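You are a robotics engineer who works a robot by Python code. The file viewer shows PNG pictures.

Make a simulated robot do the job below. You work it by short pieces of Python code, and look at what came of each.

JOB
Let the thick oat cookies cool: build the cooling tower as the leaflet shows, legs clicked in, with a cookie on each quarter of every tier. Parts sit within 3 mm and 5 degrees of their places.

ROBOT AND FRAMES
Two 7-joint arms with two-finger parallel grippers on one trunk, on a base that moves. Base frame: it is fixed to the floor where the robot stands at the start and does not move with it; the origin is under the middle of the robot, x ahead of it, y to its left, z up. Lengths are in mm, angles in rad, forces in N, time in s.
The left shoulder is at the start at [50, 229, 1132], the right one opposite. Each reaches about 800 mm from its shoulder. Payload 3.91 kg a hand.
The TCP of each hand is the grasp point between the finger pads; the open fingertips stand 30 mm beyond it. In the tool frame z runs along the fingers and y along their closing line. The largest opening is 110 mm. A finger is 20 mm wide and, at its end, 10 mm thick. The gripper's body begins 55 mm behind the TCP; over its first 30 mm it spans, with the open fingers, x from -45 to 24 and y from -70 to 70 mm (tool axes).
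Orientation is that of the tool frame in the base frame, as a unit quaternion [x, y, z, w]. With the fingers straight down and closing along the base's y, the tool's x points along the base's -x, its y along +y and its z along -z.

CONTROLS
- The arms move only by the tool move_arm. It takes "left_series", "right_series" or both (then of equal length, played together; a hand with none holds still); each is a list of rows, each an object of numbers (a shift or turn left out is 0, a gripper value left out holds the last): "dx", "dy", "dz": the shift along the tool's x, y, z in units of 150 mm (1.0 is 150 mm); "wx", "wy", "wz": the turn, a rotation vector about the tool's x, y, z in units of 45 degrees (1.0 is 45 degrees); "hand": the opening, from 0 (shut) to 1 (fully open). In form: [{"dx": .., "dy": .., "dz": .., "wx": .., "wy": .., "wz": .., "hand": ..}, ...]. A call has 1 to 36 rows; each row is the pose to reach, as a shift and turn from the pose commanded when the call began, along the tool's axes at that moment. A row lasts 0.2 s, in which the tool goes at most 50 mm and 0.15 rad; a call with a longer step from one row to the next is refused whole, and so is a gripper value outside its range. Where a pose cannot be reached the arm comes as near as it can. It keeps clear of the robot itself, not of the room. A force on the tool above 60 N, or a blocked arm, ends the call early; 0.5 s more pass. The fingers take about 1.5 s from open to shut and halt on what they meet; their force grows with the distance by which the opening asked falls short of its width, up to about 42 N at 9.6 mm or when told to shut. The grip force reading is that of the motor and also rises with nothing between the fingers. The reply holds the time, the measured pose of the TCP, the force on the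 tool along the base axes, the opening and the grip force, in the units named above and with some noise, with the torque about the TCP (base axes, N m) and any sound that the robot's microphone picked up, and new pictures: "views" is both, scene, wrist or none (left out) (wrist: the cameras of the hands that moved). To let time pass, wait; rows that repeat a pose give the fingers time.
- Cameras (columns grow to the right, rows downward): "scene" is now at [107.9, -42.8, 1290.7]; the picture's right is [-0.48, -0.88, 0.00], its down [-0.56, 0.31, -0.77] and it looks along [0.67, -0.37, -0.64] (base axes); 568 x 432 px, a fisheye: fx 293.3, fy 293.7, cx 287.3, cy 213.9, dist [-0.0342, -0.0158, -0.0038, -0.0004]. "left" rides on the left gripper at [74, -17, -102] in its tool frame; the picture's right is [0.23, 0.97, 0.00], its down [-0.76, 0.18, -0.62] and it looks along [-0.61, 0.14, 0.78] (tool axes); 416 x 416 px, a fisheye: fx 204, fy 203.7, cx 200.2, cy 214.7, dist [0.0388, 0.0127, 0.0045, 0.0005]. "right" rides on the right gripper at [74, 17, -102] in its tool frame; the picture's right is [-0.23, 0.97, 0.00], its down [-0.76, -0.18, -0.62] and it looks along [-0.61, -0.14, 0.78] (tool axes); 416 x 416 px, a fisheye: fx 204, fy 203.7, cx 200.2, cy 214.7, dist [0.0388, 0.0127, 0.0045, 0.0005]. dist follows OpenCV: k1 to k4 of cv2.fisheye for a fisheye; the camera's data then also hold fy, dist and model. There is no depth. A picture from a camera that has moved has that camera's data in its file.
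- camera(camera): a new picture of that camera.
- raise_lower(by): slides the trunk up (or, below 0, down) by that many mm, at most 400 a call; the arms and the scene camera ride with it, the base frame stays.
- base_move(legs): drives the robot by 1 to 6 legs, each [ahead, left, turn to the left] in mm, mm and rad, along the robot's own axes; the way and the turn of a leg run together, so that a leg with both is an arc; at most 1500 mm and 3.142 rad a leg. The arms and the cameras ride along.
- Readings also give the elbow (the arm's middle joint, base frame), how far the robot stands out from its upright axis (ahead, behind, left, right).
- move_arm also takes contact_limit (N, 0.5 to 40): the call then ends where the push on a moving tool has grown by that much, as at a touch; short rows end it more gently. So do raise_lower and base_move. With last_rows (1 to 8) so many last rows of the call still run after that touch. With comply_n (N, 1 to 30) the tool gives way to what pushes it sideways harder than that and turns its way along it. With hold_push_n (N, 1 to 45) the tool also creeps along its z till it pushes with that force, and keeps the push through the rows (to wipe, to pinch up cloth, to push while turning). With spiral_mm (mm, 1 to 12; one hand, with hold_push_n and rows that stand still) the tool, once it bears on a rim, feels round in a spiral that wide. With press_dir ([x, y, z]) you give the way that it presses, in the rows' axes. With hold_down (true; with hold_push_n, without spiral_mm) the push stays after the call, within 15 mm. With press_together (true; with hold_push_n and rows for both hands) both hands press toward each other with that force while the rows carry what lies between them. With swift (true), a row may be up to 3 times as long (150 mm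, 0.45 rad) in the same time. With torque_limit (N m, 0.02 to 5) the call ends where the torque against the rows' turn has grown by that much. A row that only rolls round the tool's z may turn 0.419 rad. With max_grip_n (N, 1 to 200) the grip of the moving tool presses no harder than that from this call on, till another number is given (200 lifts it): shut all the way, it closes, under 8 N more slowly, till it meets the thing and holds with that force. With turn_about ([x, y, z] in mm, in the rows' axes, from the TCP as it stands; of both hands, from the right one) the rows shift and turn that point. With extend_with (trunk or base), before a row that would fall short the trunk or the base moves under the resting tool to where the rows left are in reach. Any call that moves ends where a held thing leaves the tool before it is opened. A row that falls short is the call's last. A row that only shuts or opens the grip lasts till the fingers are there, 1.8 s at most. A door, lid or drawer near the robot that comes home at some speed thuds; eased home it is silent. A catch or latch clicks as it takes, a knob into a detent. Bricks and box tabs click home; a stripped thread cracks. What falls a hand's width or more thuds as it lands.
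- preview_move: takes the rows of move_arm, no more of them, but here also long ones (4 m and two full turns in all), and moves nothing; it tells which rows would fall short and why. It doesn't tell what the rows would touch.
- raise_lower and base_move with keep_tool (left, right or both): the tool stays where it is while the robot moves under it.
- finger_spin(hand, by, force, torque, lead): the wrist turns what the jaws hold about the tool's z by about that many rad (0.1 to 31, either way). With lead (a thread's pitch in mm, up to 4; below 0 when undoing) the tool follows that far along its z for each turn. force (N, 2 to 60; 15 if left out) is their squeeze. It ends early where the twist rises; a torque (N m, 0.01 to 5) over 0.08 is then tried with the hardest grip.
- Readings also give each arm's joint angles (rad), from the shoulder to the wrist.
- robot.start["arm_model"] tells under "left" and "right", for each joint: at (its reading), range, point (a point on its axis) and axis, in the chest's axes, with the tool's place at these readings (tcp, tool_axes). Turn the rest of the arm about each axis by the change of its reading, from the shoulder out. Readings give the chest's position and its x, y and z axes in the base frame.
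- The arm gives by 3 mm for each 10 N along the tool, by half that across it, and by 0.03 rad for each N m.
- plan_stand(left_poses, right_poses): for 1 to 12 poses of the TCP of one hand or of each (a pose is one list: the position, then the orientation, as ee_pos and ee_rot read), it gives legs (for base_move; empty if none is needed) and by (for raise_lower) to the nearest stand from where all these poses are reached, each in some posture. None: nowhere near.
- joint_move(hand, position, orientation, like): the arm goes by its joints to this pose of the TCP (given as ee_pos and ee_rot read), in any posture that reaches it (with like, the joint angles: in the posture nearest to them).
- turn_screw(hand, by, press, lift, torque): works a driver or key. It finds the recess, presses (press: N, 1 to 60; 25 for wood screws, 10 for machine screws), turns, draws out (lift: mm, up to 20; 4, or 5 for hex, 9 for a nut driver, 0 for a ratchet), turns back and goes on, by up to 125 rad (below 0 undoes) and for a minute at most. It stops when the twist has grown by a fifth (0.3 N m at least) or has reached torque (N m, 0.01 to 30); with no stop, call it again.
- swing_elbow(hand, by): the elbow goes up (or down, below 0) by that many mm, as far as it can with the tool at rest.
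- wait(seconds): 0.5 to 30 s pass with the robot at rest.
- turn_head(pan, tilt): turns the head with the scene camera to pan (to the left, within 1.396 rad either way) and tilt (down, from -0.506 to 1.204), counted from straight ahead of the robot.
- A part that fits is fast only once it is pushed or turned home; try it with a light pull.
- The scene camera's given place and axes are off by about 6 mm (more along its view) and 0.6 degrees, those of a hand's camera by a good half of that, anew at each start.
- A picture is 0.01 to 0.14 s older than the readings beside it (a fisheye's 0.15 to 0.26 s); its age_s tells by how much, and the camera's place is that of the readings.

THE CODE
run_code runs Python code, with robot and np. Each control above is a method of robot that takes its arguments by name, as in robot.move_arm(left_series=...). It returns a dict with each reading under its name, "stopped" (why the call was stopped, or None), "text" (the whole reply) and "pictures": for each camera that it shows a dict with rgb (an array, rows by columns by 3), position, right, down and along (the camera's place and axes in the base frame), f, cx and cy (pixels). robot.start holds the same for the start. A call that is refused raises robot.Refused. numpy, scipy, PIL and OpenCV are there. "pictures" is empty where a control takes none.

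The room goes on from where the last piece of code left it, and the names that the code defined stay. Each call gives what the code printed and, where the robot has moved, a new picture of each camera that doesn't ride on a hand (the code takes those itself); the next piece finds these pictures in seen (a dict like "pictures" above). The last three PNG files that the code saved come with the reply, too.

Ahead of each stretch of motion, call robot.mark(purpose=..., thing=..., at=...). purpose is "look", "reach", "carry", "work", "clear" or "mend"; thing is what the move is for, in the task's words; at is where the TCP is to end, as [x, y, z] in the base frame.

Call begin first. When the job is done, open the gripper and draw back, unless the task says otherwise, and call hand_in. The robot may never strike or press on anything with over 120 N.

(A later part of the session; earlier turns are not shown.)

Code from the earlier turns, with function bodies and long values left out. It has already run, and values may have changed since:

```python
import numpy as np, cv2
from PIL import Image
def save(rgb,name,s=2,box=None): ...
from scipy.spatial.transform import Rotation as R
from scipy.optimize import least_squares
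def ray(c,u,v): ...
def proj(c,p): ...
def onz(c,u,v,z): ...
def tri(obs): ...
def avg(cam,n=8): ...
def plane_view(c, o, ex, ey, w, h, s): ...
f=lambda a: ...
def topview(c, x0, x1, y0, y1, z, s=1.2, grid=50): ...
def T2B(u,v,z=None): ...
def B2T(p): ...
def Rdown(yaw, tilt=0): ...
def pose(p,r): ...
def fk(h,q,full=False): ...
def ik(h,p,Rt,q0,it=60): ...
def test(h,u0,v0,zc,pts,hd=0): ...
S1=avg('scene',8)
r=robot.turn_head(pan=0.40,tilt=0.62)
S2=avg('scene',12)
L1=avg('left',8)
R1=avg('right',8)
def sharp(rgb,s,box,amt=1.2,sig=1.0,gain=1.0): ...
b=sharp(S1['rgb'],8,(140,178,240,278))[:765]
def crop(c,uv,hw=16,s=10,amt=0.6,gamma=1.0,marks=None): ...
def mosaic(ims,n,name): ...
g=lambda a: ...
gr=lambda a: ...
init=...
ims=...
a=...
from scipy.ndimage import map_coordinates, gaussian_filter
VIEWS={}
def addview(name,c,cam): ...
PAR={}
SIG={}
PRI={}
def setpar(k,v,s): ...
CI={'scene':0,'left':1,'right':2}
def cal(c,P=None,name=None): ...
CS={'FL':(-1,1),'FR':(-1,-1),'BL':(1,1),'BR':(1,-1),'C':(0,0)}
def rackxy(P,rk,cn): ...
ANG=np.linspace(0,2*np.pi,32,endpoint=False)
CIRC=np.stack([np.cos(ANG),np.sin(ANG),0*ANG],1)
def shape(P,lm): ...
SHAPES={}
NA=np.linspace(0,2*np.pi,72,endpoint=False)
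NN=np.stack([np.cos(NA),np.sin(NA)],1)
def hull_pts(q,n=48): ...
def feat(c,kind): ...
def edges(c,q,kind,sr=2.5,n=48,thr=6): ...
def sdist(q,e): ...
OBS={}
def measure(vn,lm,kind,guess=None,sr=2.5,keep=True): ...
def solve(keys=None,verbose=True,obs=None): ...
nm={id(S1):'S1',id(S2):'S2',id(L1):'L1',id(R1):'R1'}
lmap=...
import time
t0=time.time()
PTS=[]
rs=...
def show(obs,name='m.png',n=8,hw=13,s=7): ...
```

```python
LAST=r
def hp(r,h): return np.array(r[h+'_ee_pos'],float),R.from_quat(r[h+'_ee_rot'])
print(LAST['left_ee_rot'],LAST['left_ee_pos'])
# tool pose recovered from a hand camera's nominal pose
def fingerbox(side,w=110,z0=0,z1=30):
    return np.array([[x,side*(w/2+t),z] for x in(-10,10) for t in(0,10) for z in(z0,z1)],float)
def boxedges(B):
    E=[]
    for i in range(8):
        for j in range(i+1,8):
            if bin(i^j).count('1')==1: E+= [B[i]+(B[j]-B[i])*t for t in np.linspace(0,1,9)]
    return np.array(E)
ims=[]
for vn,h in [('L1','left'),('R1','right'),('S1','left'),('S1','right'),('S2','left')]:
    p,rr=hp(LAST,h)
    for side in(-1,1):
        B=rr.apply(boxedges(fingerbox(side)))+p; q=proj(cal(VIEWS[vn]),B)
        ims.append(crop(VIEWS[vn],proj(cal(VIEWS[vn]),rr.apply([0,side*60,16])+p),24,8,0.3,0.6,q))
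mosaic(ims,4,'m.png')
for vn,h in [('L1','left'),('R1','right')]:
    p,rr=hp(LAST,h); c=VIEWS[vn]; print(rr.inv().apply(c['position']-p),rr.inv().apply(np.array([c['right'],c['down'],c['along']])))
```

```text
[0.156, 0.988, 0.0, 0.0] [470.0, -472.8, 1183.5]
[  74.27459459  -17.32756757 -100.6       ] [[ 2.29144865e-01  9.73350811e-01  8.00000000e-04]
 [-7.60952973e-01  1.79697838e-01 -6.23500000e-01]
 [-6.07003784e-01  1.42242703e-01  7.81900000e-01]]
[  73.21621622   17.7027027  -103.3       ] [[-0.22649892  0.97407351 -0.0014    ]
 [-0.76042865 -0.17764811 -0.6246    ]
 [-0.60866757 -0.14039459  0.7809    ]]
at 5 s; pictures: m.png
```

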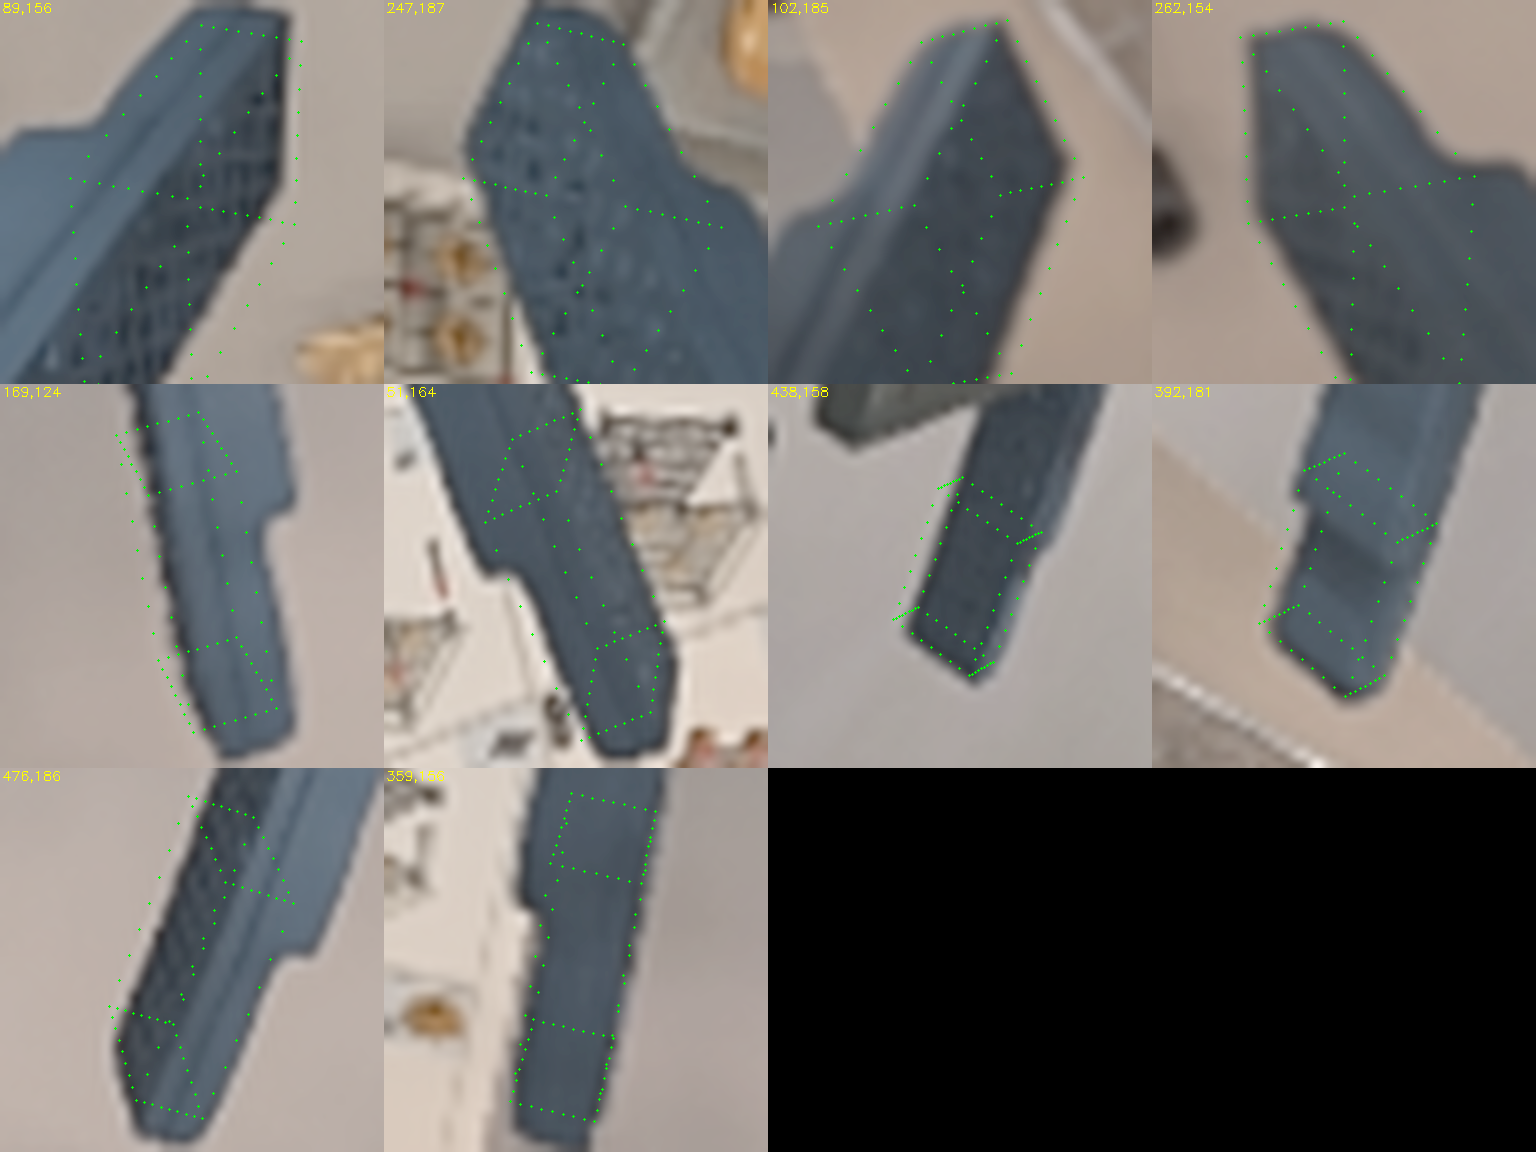

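```python
CAMT={'left':np.array([74,-17,-102.]),'right':np.array([74,17,-102.])}
def _ax(s):
    M=np.array([[-s*0.2275,0.9738,0],[-0.7608,-s*0.1778,-0.6241],[-0.6078,-s*0.1420,0.7814]]).T
    U,_,Vt=np.linalg.svd(M); return U@Vt
CAMR={'left':_ax(-1),'right':_ax(1)}   # columns: right, down, along in tool axes
def toolpose_from_cam(c):
    M=np.array([c['right'],c['down'],c['along']]).T; U,_,Vt=np.linalg.svd(M); M=U@Vt
    Rt=M@CAMR[c['cam']].T; return np.array(c['position'])-Rt@CAMT[c['cam']],R.from_matrix(Rt)
setpar('fing',[10,10,30,1.5],[0.3,0.4,0.3,1.0])
HANDP={}
for h,vn in(('left','L1'),('right','R1')):
    HANDP[vn,h]=(*toolpose_from_cam(VIEWS[vn]),110.)
    for sv in('S1','S2'): HANDP[sv,h]=(hp(LAST,h)[0],HANDP[vn,h][1],110.)
    setpar('dh_'+h,[0,0,0],0.8)
def fshape(P,cn,z0=-10):
    vn,h,side=cn; p,rr,w=HANDP[vn,h]; hw,th,zt,ch=P['fing']
    sec=[(-hw,0),(hw,0),(-hw,th-ch),(hw,th-ch),(-hw+ch,th),(hw-ch,th)]
    B=np.array([[x,side*(w/2+t),z] for x,t in sec for z in(z0,zt)])
    return rr.apply(B)+p+(P['dh_'+h] if vn[0]=='S' and vn in('S1','S2') else 0)
SHAPES['fing']=fshape
def measure_f(vn,h,side,sr):
    c=VIEWS[vn]; cc=cal(c,name=vn); lm=('fing',(vn,h,side))
    q=proj(cc,fshape(PAR,lm[1])); c['F_fing']=np.minimum(np.asarray(c['rgb'],np.float32)[...,0],140)
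    e=edges(c,q,'fing',sr,90,thr=8); q2=proj(cc,fshape(PAR,lm[1],19))
    e=e[sdist(q2,e)<np.maximum(sdist(q,e),0)+0.7]; OBS[(vn,lm)]=e
FL_=[(vn,h,s) for vn,h in [('L1','left'),('R1','right'),('S1','left'),('S1','right'),('S2','left')] for s in(-1,1)]
for sr in(4,2):
    for a in FL_: measure_f(*a,sr)
    rs=solve(verbose=(sr==2))
print([round(float(np.median(np.abs(x))),2) for x in rs])
ims=[]
for vn,h,side in FL_:
    lm=('fing',(vn,h,side)); q=proj(cal(VIEWS[vn],name=vn),shape(PAR,lm)); e=OBS[vn,lm]
    ims.append(crop(VIEWS[vn],e.mean(0),24,8,0.3,0.6,np.vstack([hull_pts(q,60)[0]])))
mosaic(ims,4,'m.png')
Image.fromarray(np.hstack([topview(cal(S2,name='S2'),430,860,-330,170,855,1.6),topview(cal(L1,name='L1'),430,860,-330,170,855,1.6)])).save('top.png')
```

```text
c_scene [-2.8003, 5.0589, 4.1028, 0.0001, -0.0062, -0.0012] +- [0.5193, 0.6291, 0.4867, 0.0013, 0.0012, 0.0011]
c_left [4.0337, 3.4082, -4.615, 0.004, 0.0002, -0.0018] +- [0.3764, 0.4643, 0.5273, 0.0019, 0.0015, 0.0014]
c_right [-0.6166, 0.7509, -1.6798, -0.0054, -0.0009, -0.0049] +- [0.42, 0.4928, 0.4992, 0.002, 0.0018, 0.0014]
eb [-0.33, -0.31, -0.54] +- [0.09, 0.09, 0.1]
zt [837.59] +- [0.94]
ab [111.9, 87.83] +- [0.22, 0.18]
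base [461.1299, -458.6186, -0.317] +- [0.61, 0.36, 0.0]
mid [343.5561, -842.6561, -0.0466] +- [0.5, 0.59, 0.0]
red [592.2074, -934.4702, -0.3609] +- [0.9, 0.88, 0.0]
sb [10.95, 7.46, 33.93] +- [0.19, 0.61, 0.61]
sm [11.17, -0.0, 25.96] +- [0.21, 0.05, 0.52]
sr [10.81, -0.0, 19.19] +- [0.28, 0.05, 0.51]
fing [9.67, 10.44, 30.03, 1.35] +- [0.15, 0.22, 0.3, 0.36]
dh_left [-1.84, 0.16, -2.07] +- [0.47, 0.4, 0.45]
dh_right [0.56, 0.51, -0.37] +- [0.41, 0.68, 0.56]
[0.1, 0.08, 0.15, 0.14, 0.14, 0.11, 0.2, 0.23, 0.15, 0.13, 0.14, 0.15, 0.12, 0.14, 0.17, 0.27, 0.09, 0.1, 0.14, 0.12, 0.19, 0.13, 0.23, 0.11, 0.13, 0.14, 0.15, 0.09, 0.11, 0.15, 0.08, 0.2, 0.28, 0.15, 0.12, 0.11, 0.11, 0.19, 0.25, 0.13, 0.12, 0.29, 0.22, 0.1, 0.12, 0.19, 0.2]
at 5 s; pictures: m.png, top.png
```

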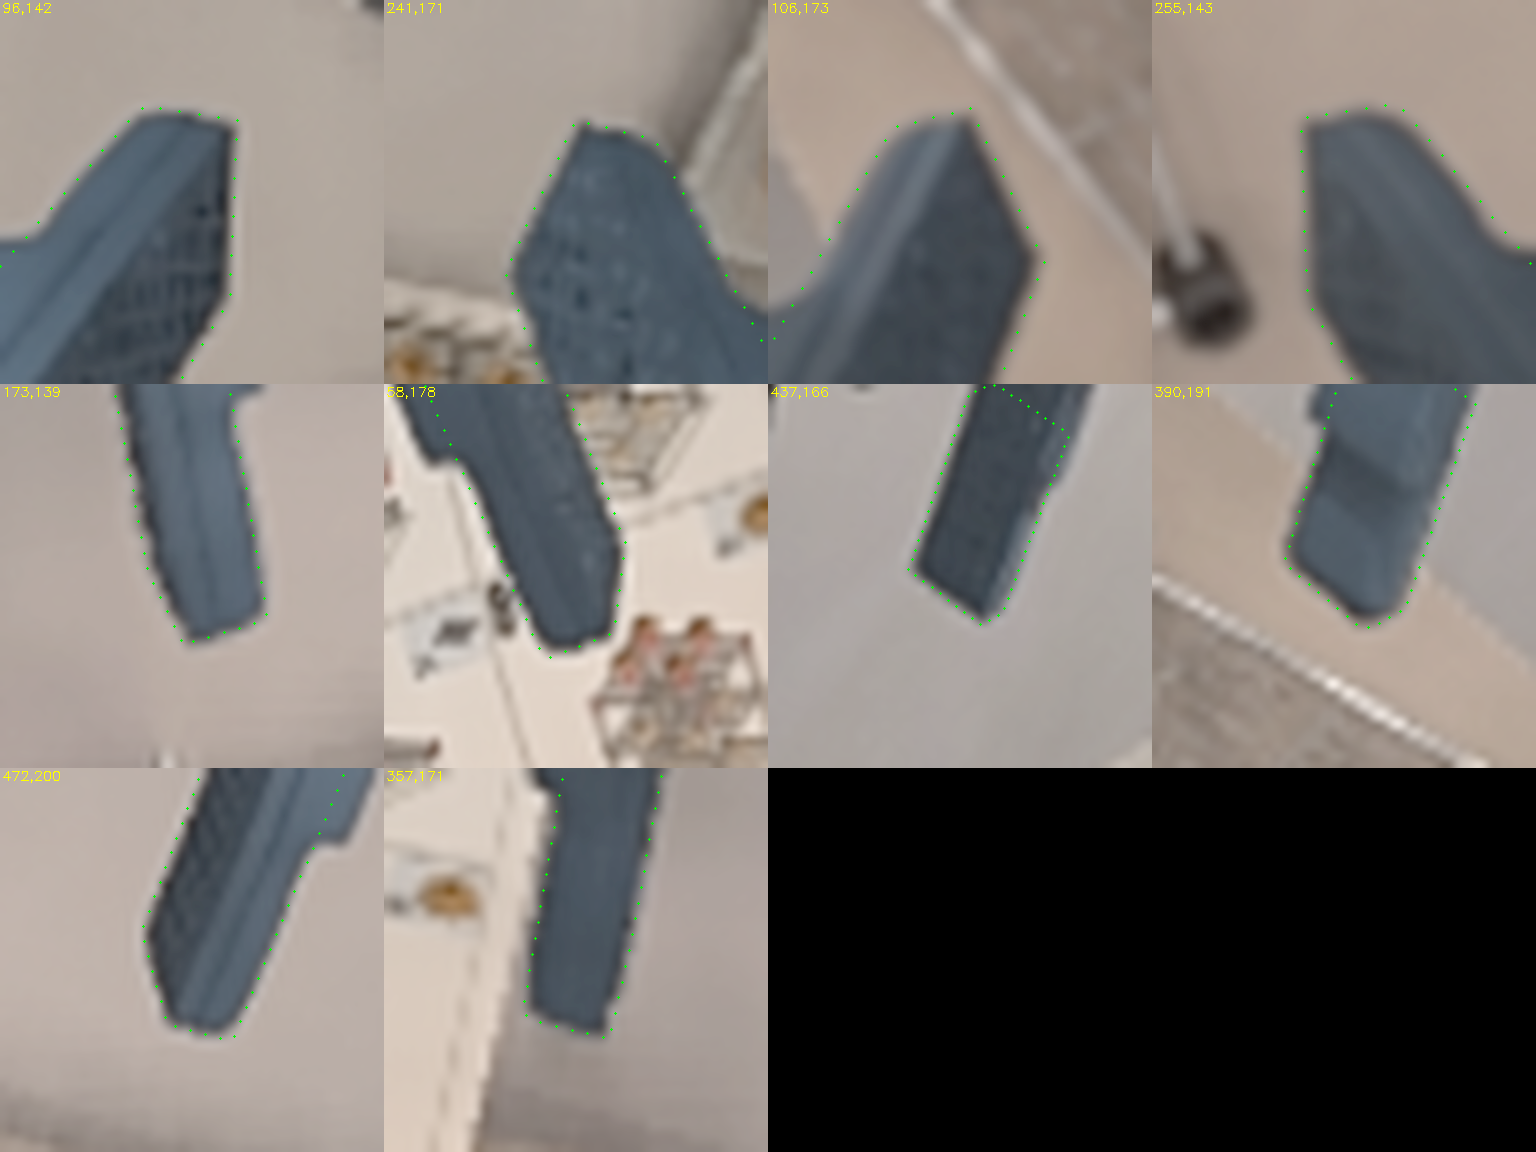

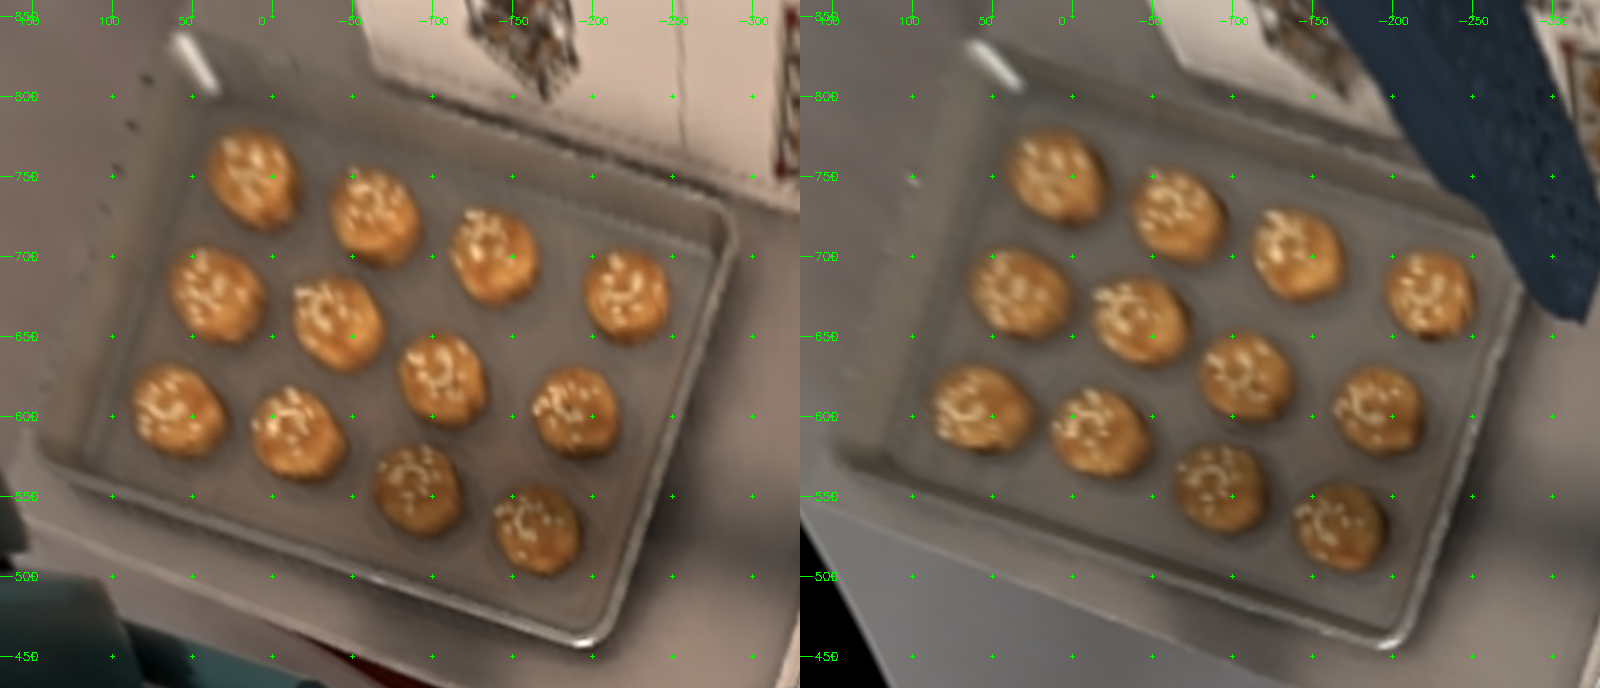

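```python
ck0=[(530,-167),(555,-92),(588,-16),(603,58),(602,-190),(622,-107),(658,-42),(675,34),(675,-222),(700,-139),(725,-65),(748,11)]
for i,c in enumerate(ck0): setpar(f'ck{i}',[*c,25],[6,6,2.5])
setpar('cs',[3,8,18,0.7],[1.0,4,5,0.15])
def cshape(P,i):
    x,y,r=P[f'ck{i}']; z0,z1,z2,k=P['cs']; zt=P['zt'][0]
    return np.vstack([CIRC*r*0.97+[x,y,zt+z0],CIRC*r+[x,y,zt+z1],CIRC*r*k+[x,y,zt+z2]])
SHAPES['ck']=cshape
keys=[f'ck{i}' for i in range(12)]+['cs']
for it in range(2):
    for i in range(12):
        for vn in('S2','L1'): measure(vn,('ck',i),'cookie',sr=4 if it==0 else 2)
    for i in(0,4,8,9): measure('S1',('ck',i),'cookie',sr=4 if it==0 else 2)
    ob=[o for o in OBS if o[1][0]=='ck']
    rs=solve(keys,obs=ob,verbose=it==1)
show(ob,hw=18,s=6,n=7)
for o in ob: OBS.pop(o)
# wire height: compare rectified views of the base rack
t=PAR['base'][2]; ex=np.array([np.sin(t),-np.cos(t),0]); ey=-np.array([np.cos(t),np.sin(t),0])
def rackview(vn,z,s=2.6,rk='base'):
    t=PAR[rk][2]; ex=np.array([np.sin(t),-np.cos(t),0]); ey=-np.array([np.cos(t),np.sin(t),0])
    return plane_view(cal(VIEWS[vn],name=vn),np.array([*PAR[rk][:2],z])-140*ex-115*ey,ex,ey,280,230,s)
mosaic([rackview(v,858) for v in('S1','S2','L1','R1')],2,'top.png')
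```

```text
ck0 [531.65, -164.14, 27.83] +- [0.37, 0.37, 0.23]
ck1 [557.1, -88.93, 27.98] +- [0.46, 0.49, 0.3]
ck2 [591.17, -12.1, 28.31] +- [0.5, 0.62, 0.36]
ck3 [606.99, 63.93, 28.61] +- [0.5, 0.65, 0.35]
ck4 [605.69, -188.46, 28.12] +- [0.44, 0.37, 0.25]
ck5 [627.2, -103.9, 28.27] +- [0.5, 0.48, 0.31]
ck6 [663.08, -37.17, 28.79] +- [0.55, 0.55, 0.33]
ck7 [680.52, 39.16, 28.97] +- [0.59, 0.64, 0.38]
ck8 [680.12, -220.29, 27.8] +- [0.52, 0.34, 0.26]
ck9 [704.56, -136.21, 28.7] +- [0.57, 0.43, 0.29]
ck10 [729.71, -61.06, 28.38] +- [0.62, 0.54, 0.35]
ck11 [754.05, 14.88, 28.63] +- [0.66, 0.66, 0.38]
cs [5.57, 14.56, 20.66, 0.82] +- [0.47, 0.58, 1.4, 0.05]
at 5 s; pictures: m.png, top.png
```

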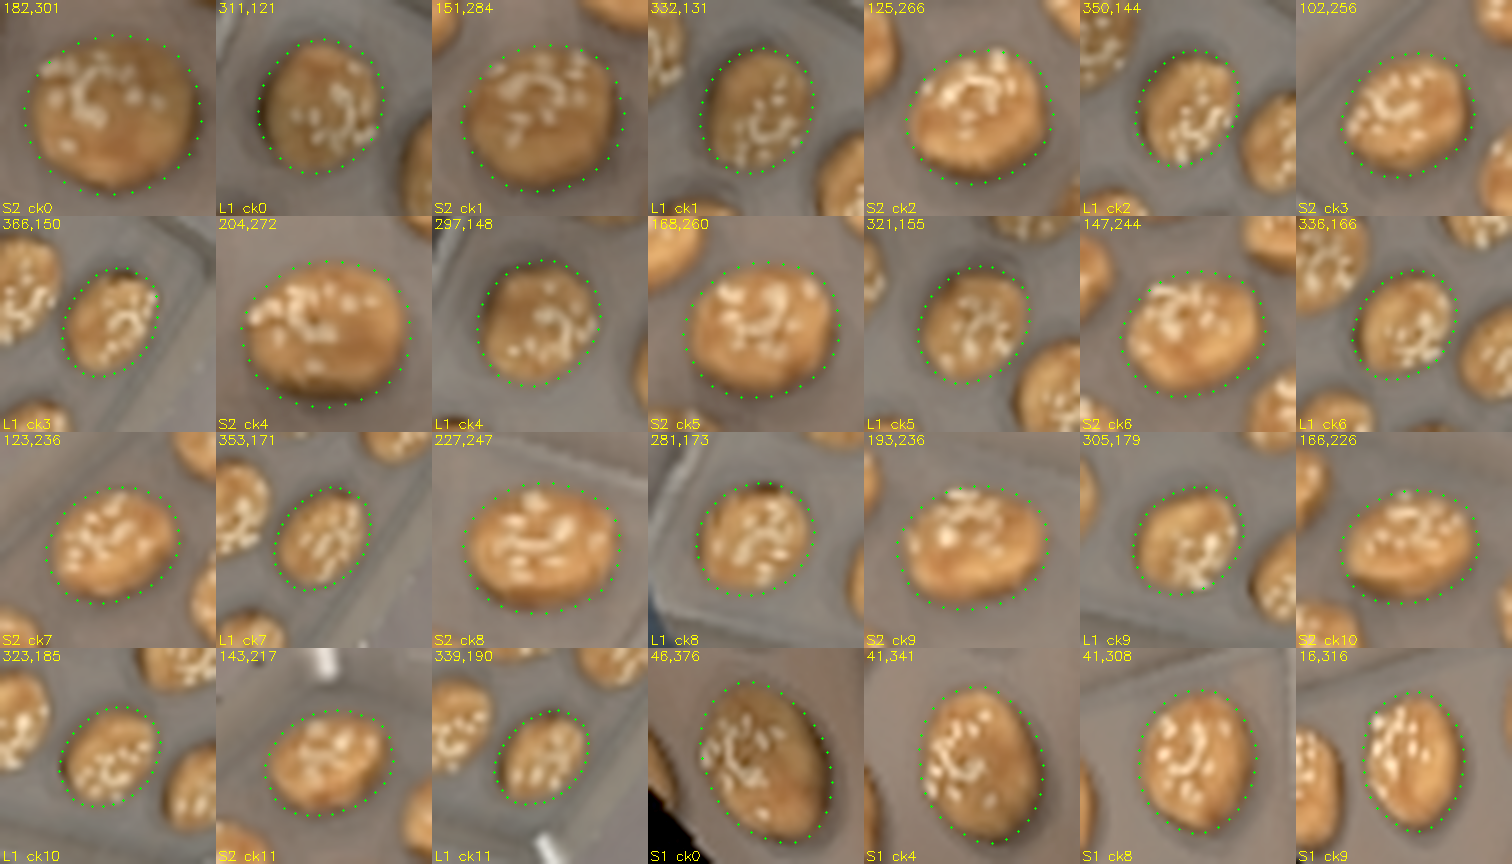

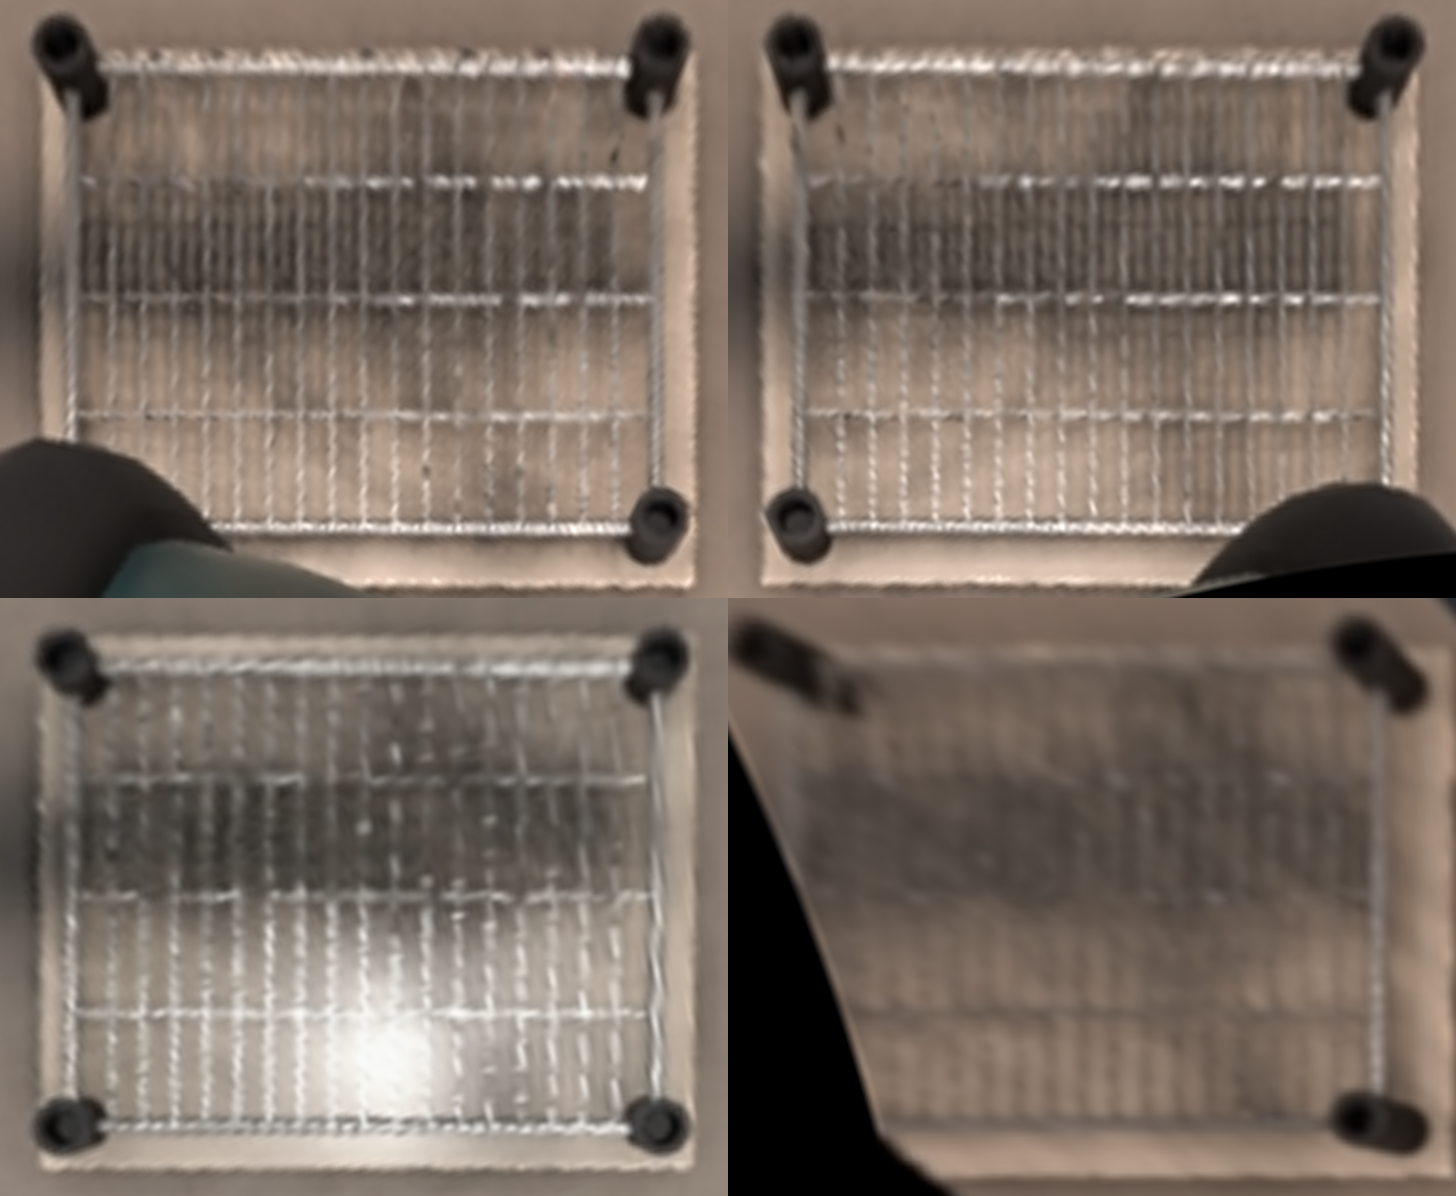

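```python
from scipy.spatial.transform import Slerp
CMD={h:[hp(LAST,h)[0],Rdown(-0.3128),1.0] for h in('left','right')}
LOG=[]
def sstep(x): x=np.clip(x,0,1); return x*x*(3-2*x)
def dense(pts,blend):
    pts=[np.array(p,float) for p in pts]; out=[pts[0]]
    for i in range(1,len(pts)-1):
        a,b,c=pts[i-1],pts[i],pts[i+1]; bl=blend[i-1] if np.ndim(blend) else blend
        la,lc=np.linalg.norm(a-b),np.linalg.norm(c-b)
        p0=b+(a-b)/la*min(bl,la*(0.5 if i>1 else 0.8)); p1=b+(c-b)/lc*min(bl,lc*(0.5 if i<len(pts)-2 else 0.8))
        out+=[(1-t)**2*p0+2*t*(1-t)*b+t*t*p1 for t in np.linspace(0,1,25)]
    out.append(pts[-1]); out=np.array(out)
    s=np.r_[0,np.cumsum(np.linalg.norm(np.diff(out,axis=0),axis=1))+1e-9]; t=np.linspace(0,s[-1],600)
    return np.stack([np.interp(t,s,out[:,k]) for k in range(3)],1)
def plan(h,pts,rot=None,hand=None,rf=(0,1),hf=(0,1),blend=50,v=44,w=0.13,ramp=(1.5,2.5),rotfn=None,start=None,nmin=1):
    p0,r0,g0=start or CMD[h]; D=dense([p0]+list(pts),blend); f=np.linspace(0,1,len(D))
    rot=rot if rot is not None else r0
    fr=np.clip((f-rf[0])/(rf[1]-rf[0]),0,1); fr=0.5*fr+0.5*sstep(fr)
    Rs=rotfn(fr) if rotfn else Slerp([0,1],R.concatenate([r0,rot]))(fr)
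    G=g0+((hand if hand is not None else g0)-g0)*np.clip((f-hf[0])/(hf[1]-hf[0]),0,1)
    dc=np.maximum(np.linalg.norm(np.diff(D,axis=0),axis=1)/v,(Rs[:-1].inv()*Rs[1:]).magnitude()/w); C=np.r_[0,np.cumsum(dc+1e-9)]
    n=max(nmin,int(np.ceil(C[-1]+sum(ramp)/2))); tt=np.linspace(0,n,n*20+1)
    vel=np.minimum(1,np.minimum((tt+1e-3)/max(ramp[0],1e-3),(n-tt+1e-3)/max(ramp[1],1e-3))); cc=np.r_[0,np.cumsum((vel[1:]+vel[:-1]))]; cc=cc/cc[-1]*C[-1]
    idx=np.interp(cc[20::20],C,np.arange(len(D))); SL=Slerp(np.arange(len(D)),Rs); idx=np.clip(idx,0,len(D)-1)
    return [[np.array([np.interp(i,np.arange(len(D)),D[:,k]) for k in range(3)]),SL(i),float(np.interp(i,np.arange(len(D)),G))] for i in idx]
def rows(h,seq):
    p0,r0,_=CMD[h]; out=[]
    for p,r_,g_ in seq:
        d=r0.inv().apply(p-p0)/150; w=(r0.inv()*r_).as_rotvec()/(np.pi/4)
        out.append(dict(dx=float(d[0]),dy=float(d[1]),dz=float(d[2]),wx=float(w[0]),wy=float(w[1]),wz=float(w[2]),hand=float(np.clip(g_,0,1))))
    return out
def brief(r,hs):
    s=f"t={r['time']} stopped={r['stopped']}"
    for h in hs:
        p,rr=hp(r,h); s+=f"\n {h} pos {p} d={np.round(p-CMD[h][0],1)} dr={np.round((rr*CMD[h][1].inv()).as_rotvec(),3)} F={r[h+'_wrist_force']} T={r[h+'_wrist_torque']} w={r[h+'_width']} g={r[h+'_gripper_force']} q={r[h+'_joint angles']} elb={r[h+'_elbow']}"
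    known=('time','left_','right_','trunk','robot x','stands','chest','head')
    ex=[l for l in r['text'].split('\n') if not l.startswith(known)]
    print(s,'chest z',r['chest position'][2],ex)
def go(left=None,right=None,quiet=False,**kw):
    global LAST
    S={h:s for h,s in(('left',left),('right',right)) if s}
    n=max(len(s) for s in S.values()); S={h:list(s)+[s[-1]]*(n-len(s)) for h,s in S.items()}
    r=robot.move_arm(**{h+'_series':rows(h,s) for h,s in S.items()},**kw); LAST=r
    for h,s in S.items(): CMD[h]=list(s[-1])
    if not quiet or r['stopped']: brief(r,S)
    LOG.append((r['time'],{h:(CMD[h][0].copy(),hp(r,h)[0]) for h in S}))
    if r['stopped']:
        for h in S: CMD[h][0]=hp(r,h)[0]
    return r
def prev(left=None,right=None):
    S={h:s for h,s in(('left',left),('right',right)) if s}
    n=max(len(s) for s in S.values()); S={h:list(s)+[s[-1]]*(n-len(s)) for h,s in S.items()}
    t=robot.preview_move(**{h+'_series':rows(h,s) for h,s in S.items()})['text']; return t
def mark(purpose,thing,at): robot.mark(purpose=purpose,thing=thing,at=[round(float(x),1) for x in at])
def snap(name,cam,n=4):
    c=addview(name,avg(cam,n),cam); setpar('v_'+name,[0]*6,[.3,.3,.3,.001,.001,.001]); c['read']={k:v for k,v in LAST.items() if k!='pictures'}
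    if cam!='scene':
        p,rr=toolpose_from_cam(c); print(name,'cam-implied TCP minus reading',np.round(p-hp(LAST,cam)[0],1),'rot vs cmd',np.round((rr*CMD[cam][1].inv()).as_rotvec(),4))
    return c
YC=PAR['base'][2]+np.pi/4
ck=lambda i,z:np.array([*PAR[f'ck{i}'][:2],z])
seq=plan('left',[ck(0,1010),ck(0,925)],Rdown(YC),68/110,rf=(0,.85),hf=(0,.8),blend=70)
print(len(seq),prev(left=seq))
```

```text
12 every row is in reach
at 5 s; pictures: scene
```

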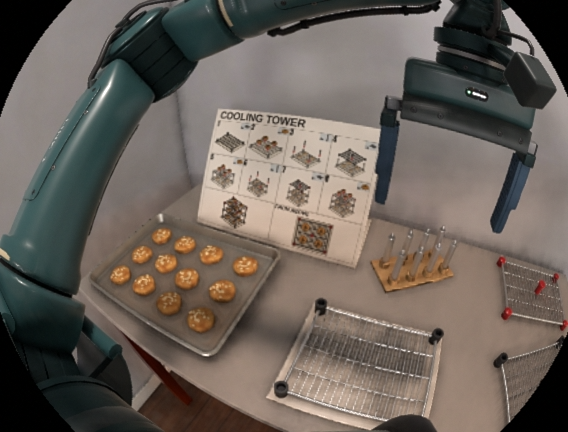

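```python
mark('reach','cookie 1 on the tray',ck(0,874))
r=go(left=seq)
L2=snap('L2','left'); S3=snap('S3','scene')
def overlay(vn,pts,s=2.5,box=None,amt=0.4,gamma=0.8):
    c=VIEWS[vn]; H,W=c['rgb'].shape[:2]; box=box or(0,0,W,H)
    im=sharp(c['rgb'],s,box,amt); im=np.ascontiguousarray((255*(im/255.)**gamma).astype(np.uint8))
    if pts is not None:
        for m in proj(cal(c,name=vn),np.vstack(pts)): cv2.circle(im,(int(round((m[0]-box[0]+.5)*s-.5)),int(round((m[1]-box[1]+.5)*s-.5))),1,(0,255,0),-1)
    return im
pts=[CIRC*26+ck(i,850) for i in range(12)]+[shape(PAR,('base',c)) for c in('FL','FR','BL','BR')]
Image.fromarray(overlay('L2',pts,3.5,(0,0,416,280))).save('a.png')
print(toolpose_from_cam(L2)[0])
```

```text
t=8.1 stopped=None
 left pos [ 529.3 -165.   922.8] d=[-2.4 -0.9 -2.2] dr=[-0.002 -0.     0.002] F=[0.1, -1.3, 0.0] T=[-0.03, -0.04, -0.01] w=67.7 g=0.1 q=[1.778, 1.382, -1.871, 2.342, -1.609, 1.473, -1.401] elb=[422.7, 116.0, 1139.8] chest z 1131.7 ["left joints allow a turn about the tool's z of: [1.571, -4.363]"]
L2 cam-implied TCP minus reading [-0.2 -0.2 -0.5] rot vs cmd [-0.0032  0.0013  0.0027]
[ 529.08957351 -165.19776556  922.26583178]
at 8 s; pictures: scene, a.png
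```

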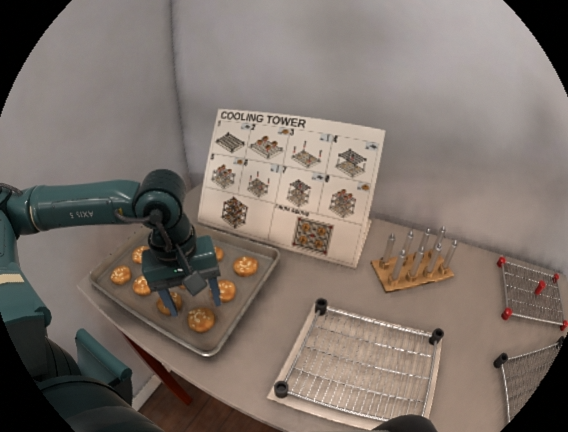

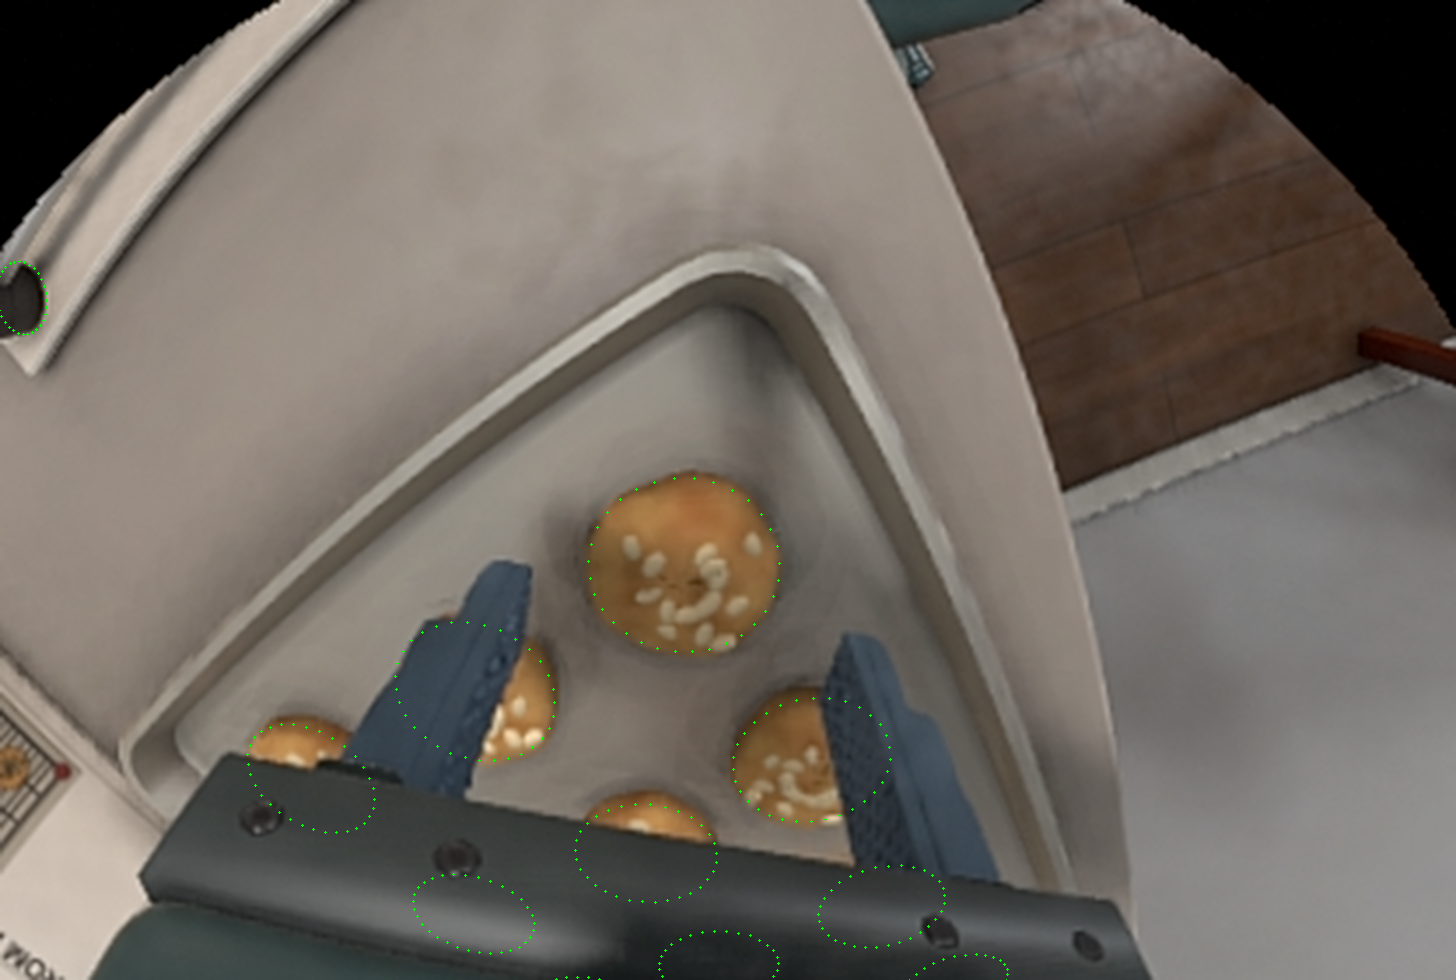

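```python
CMD['left'][0]=CMD['left'][0]+np.array([-2.2,-0.7,-2.2])
ZG=874.5
seq=plan('left',[ck(0,ZG)],v=25,ramp=(1,2))
seq+=[[seq[-1][0],seq[-1][1],0.0]]
r=go(left=seq,max_grip_n=5)
L3=snap('L3','left')
Image.fromarray(overlay('L3',[CIRC*26+ck(0,850)],3.5,(0,0,416,280))).save('a.png')
```

```text
t=11.1 stopped=None
 left pos [ 532.9 -163.7  875.2] d=[1.2 0.4 0.7] dr=[-0.002 -0.     0.002] F=[-0.2, -0.4, 0.7] T=[0.0, -0.02, 0.0] w=51.8 g=5.0 q=[1.658, 1.36, -1.929, 2.306, -1.74, 1.356, -1.395] elb=[427.2, 114.2, 1132.3] chest z 1131.6 ["left joints allow a turn about the tool's z of: [1.571, -4.363]"]
L3 cam-implied TCP minus reading [ 0.1 -0.7  0.8] rot vs cmd [-0.0014  0.0013  0.0047]
at 11 s; pictures: scene, a.png
```

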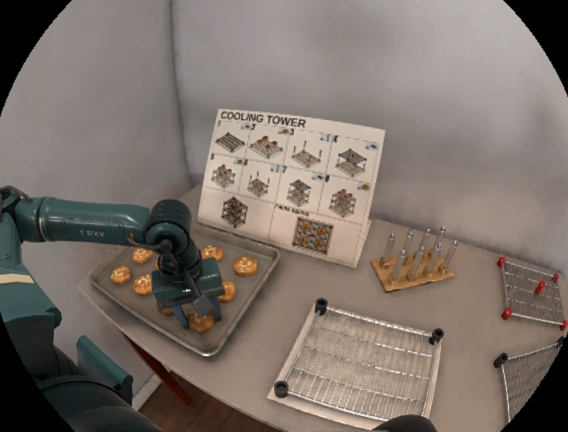

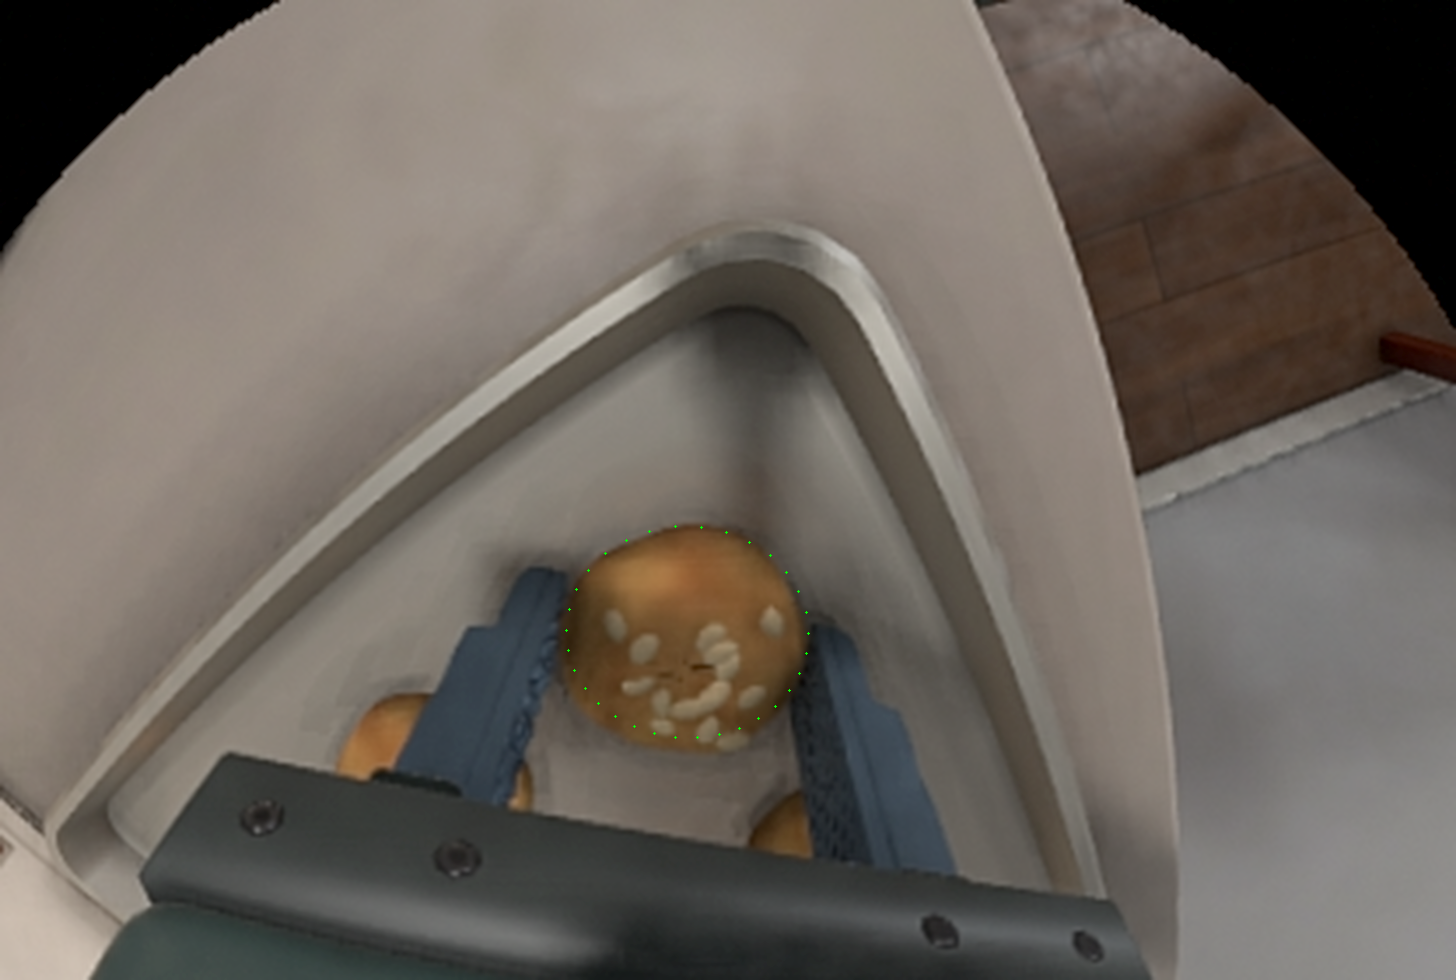

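```python
def quarter(cn,z,rk='base'):
    return np.array([*(0.5*(rackxy(PAR,rk,cn)+rackxy(PAR,rk,'C'))),z])
def up(p,dz): return np.array(p)+[0,0,dz]
q=quarter('BR',894.5)
mark('carry','cookie 1 to the far right quarter of the bottom tier',q)
seq=plan('left',[up(CMD['left'][0],75),up(q,55),up(q,8)],blend=45)
print(len(seq),prev(left=seq))
r=go(left=seq)
L4=snap('L4','left')
r=go(left=plan('left',[up(q,-6)],v=2.5,ramp=(0,0)),contact_limit=2)
L5=snap('L5','left')
pts=[CIRC*26+quarter('BR',871)]+[shape(PAR,('base',c)) for c in('FL','FR','BL','BR')]
Image.fromarray(overlay('L5',pts,3.5,(0,0,416,280))).save('a.png')
```

```text
13 every row is in reach
t=14.1 stopped=None
 left pos [ 487.7 -526.4  904.7] d=[ 2.3 -0.9  2.2] dr=[-0.002  0.001  0.004] F=[0.2, -0.7, 0.0] T=[-0.04, 0.02, 0.03] w=51.8 g=4.6 q=[1.656, 0.08, -1.778, 1.646, -1.497, 1.365, -0.808] elb=[551.9, -238.3, 1157.1] chest z 1130.5 ["left joints allow a turn about the tool's z of: [2.094, -3.84]"]
L4 cam-implied TCP minus reading [-0.6  0.2 -2.6] rot vs cmd [-0.0008  0.0037  0.0032]
t=15.7 stopped=stopped in row 5 (left hand): the force on the tool changed by as much as was asked; the commanded pose now lies on the row's line, as far along as the tool got
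 left pos [ 487.6 -525.1  896.8] d=[2.2 0.4 8.3] dr=[-0.004  0.001  0.004] F=[-0.1, 0.4, -0.9] T=[-0.02, 0.01, -0.01] w=51.8 g=4.9 q=[1.644, 0.08, -1.787, 1.646, -1.511, 1.353, -0.806] elb=[554.7, -239.7, 1149.4] chest z 1130.5 ["left joints allow a turn about the tool's z of: [2.094, -3.84]", "stopped in row 5 (left hand): the force on the tool changed by as much as was asked; the commanded pose now lies on the row's line, as far along as the tool got"]
L5 cam-implied TCP minus reading [0.2 0.1 0.5] rot vs cmd [-0.0032  0.0028  0.0043]
at 16 s; pictures: scene, a.png
```

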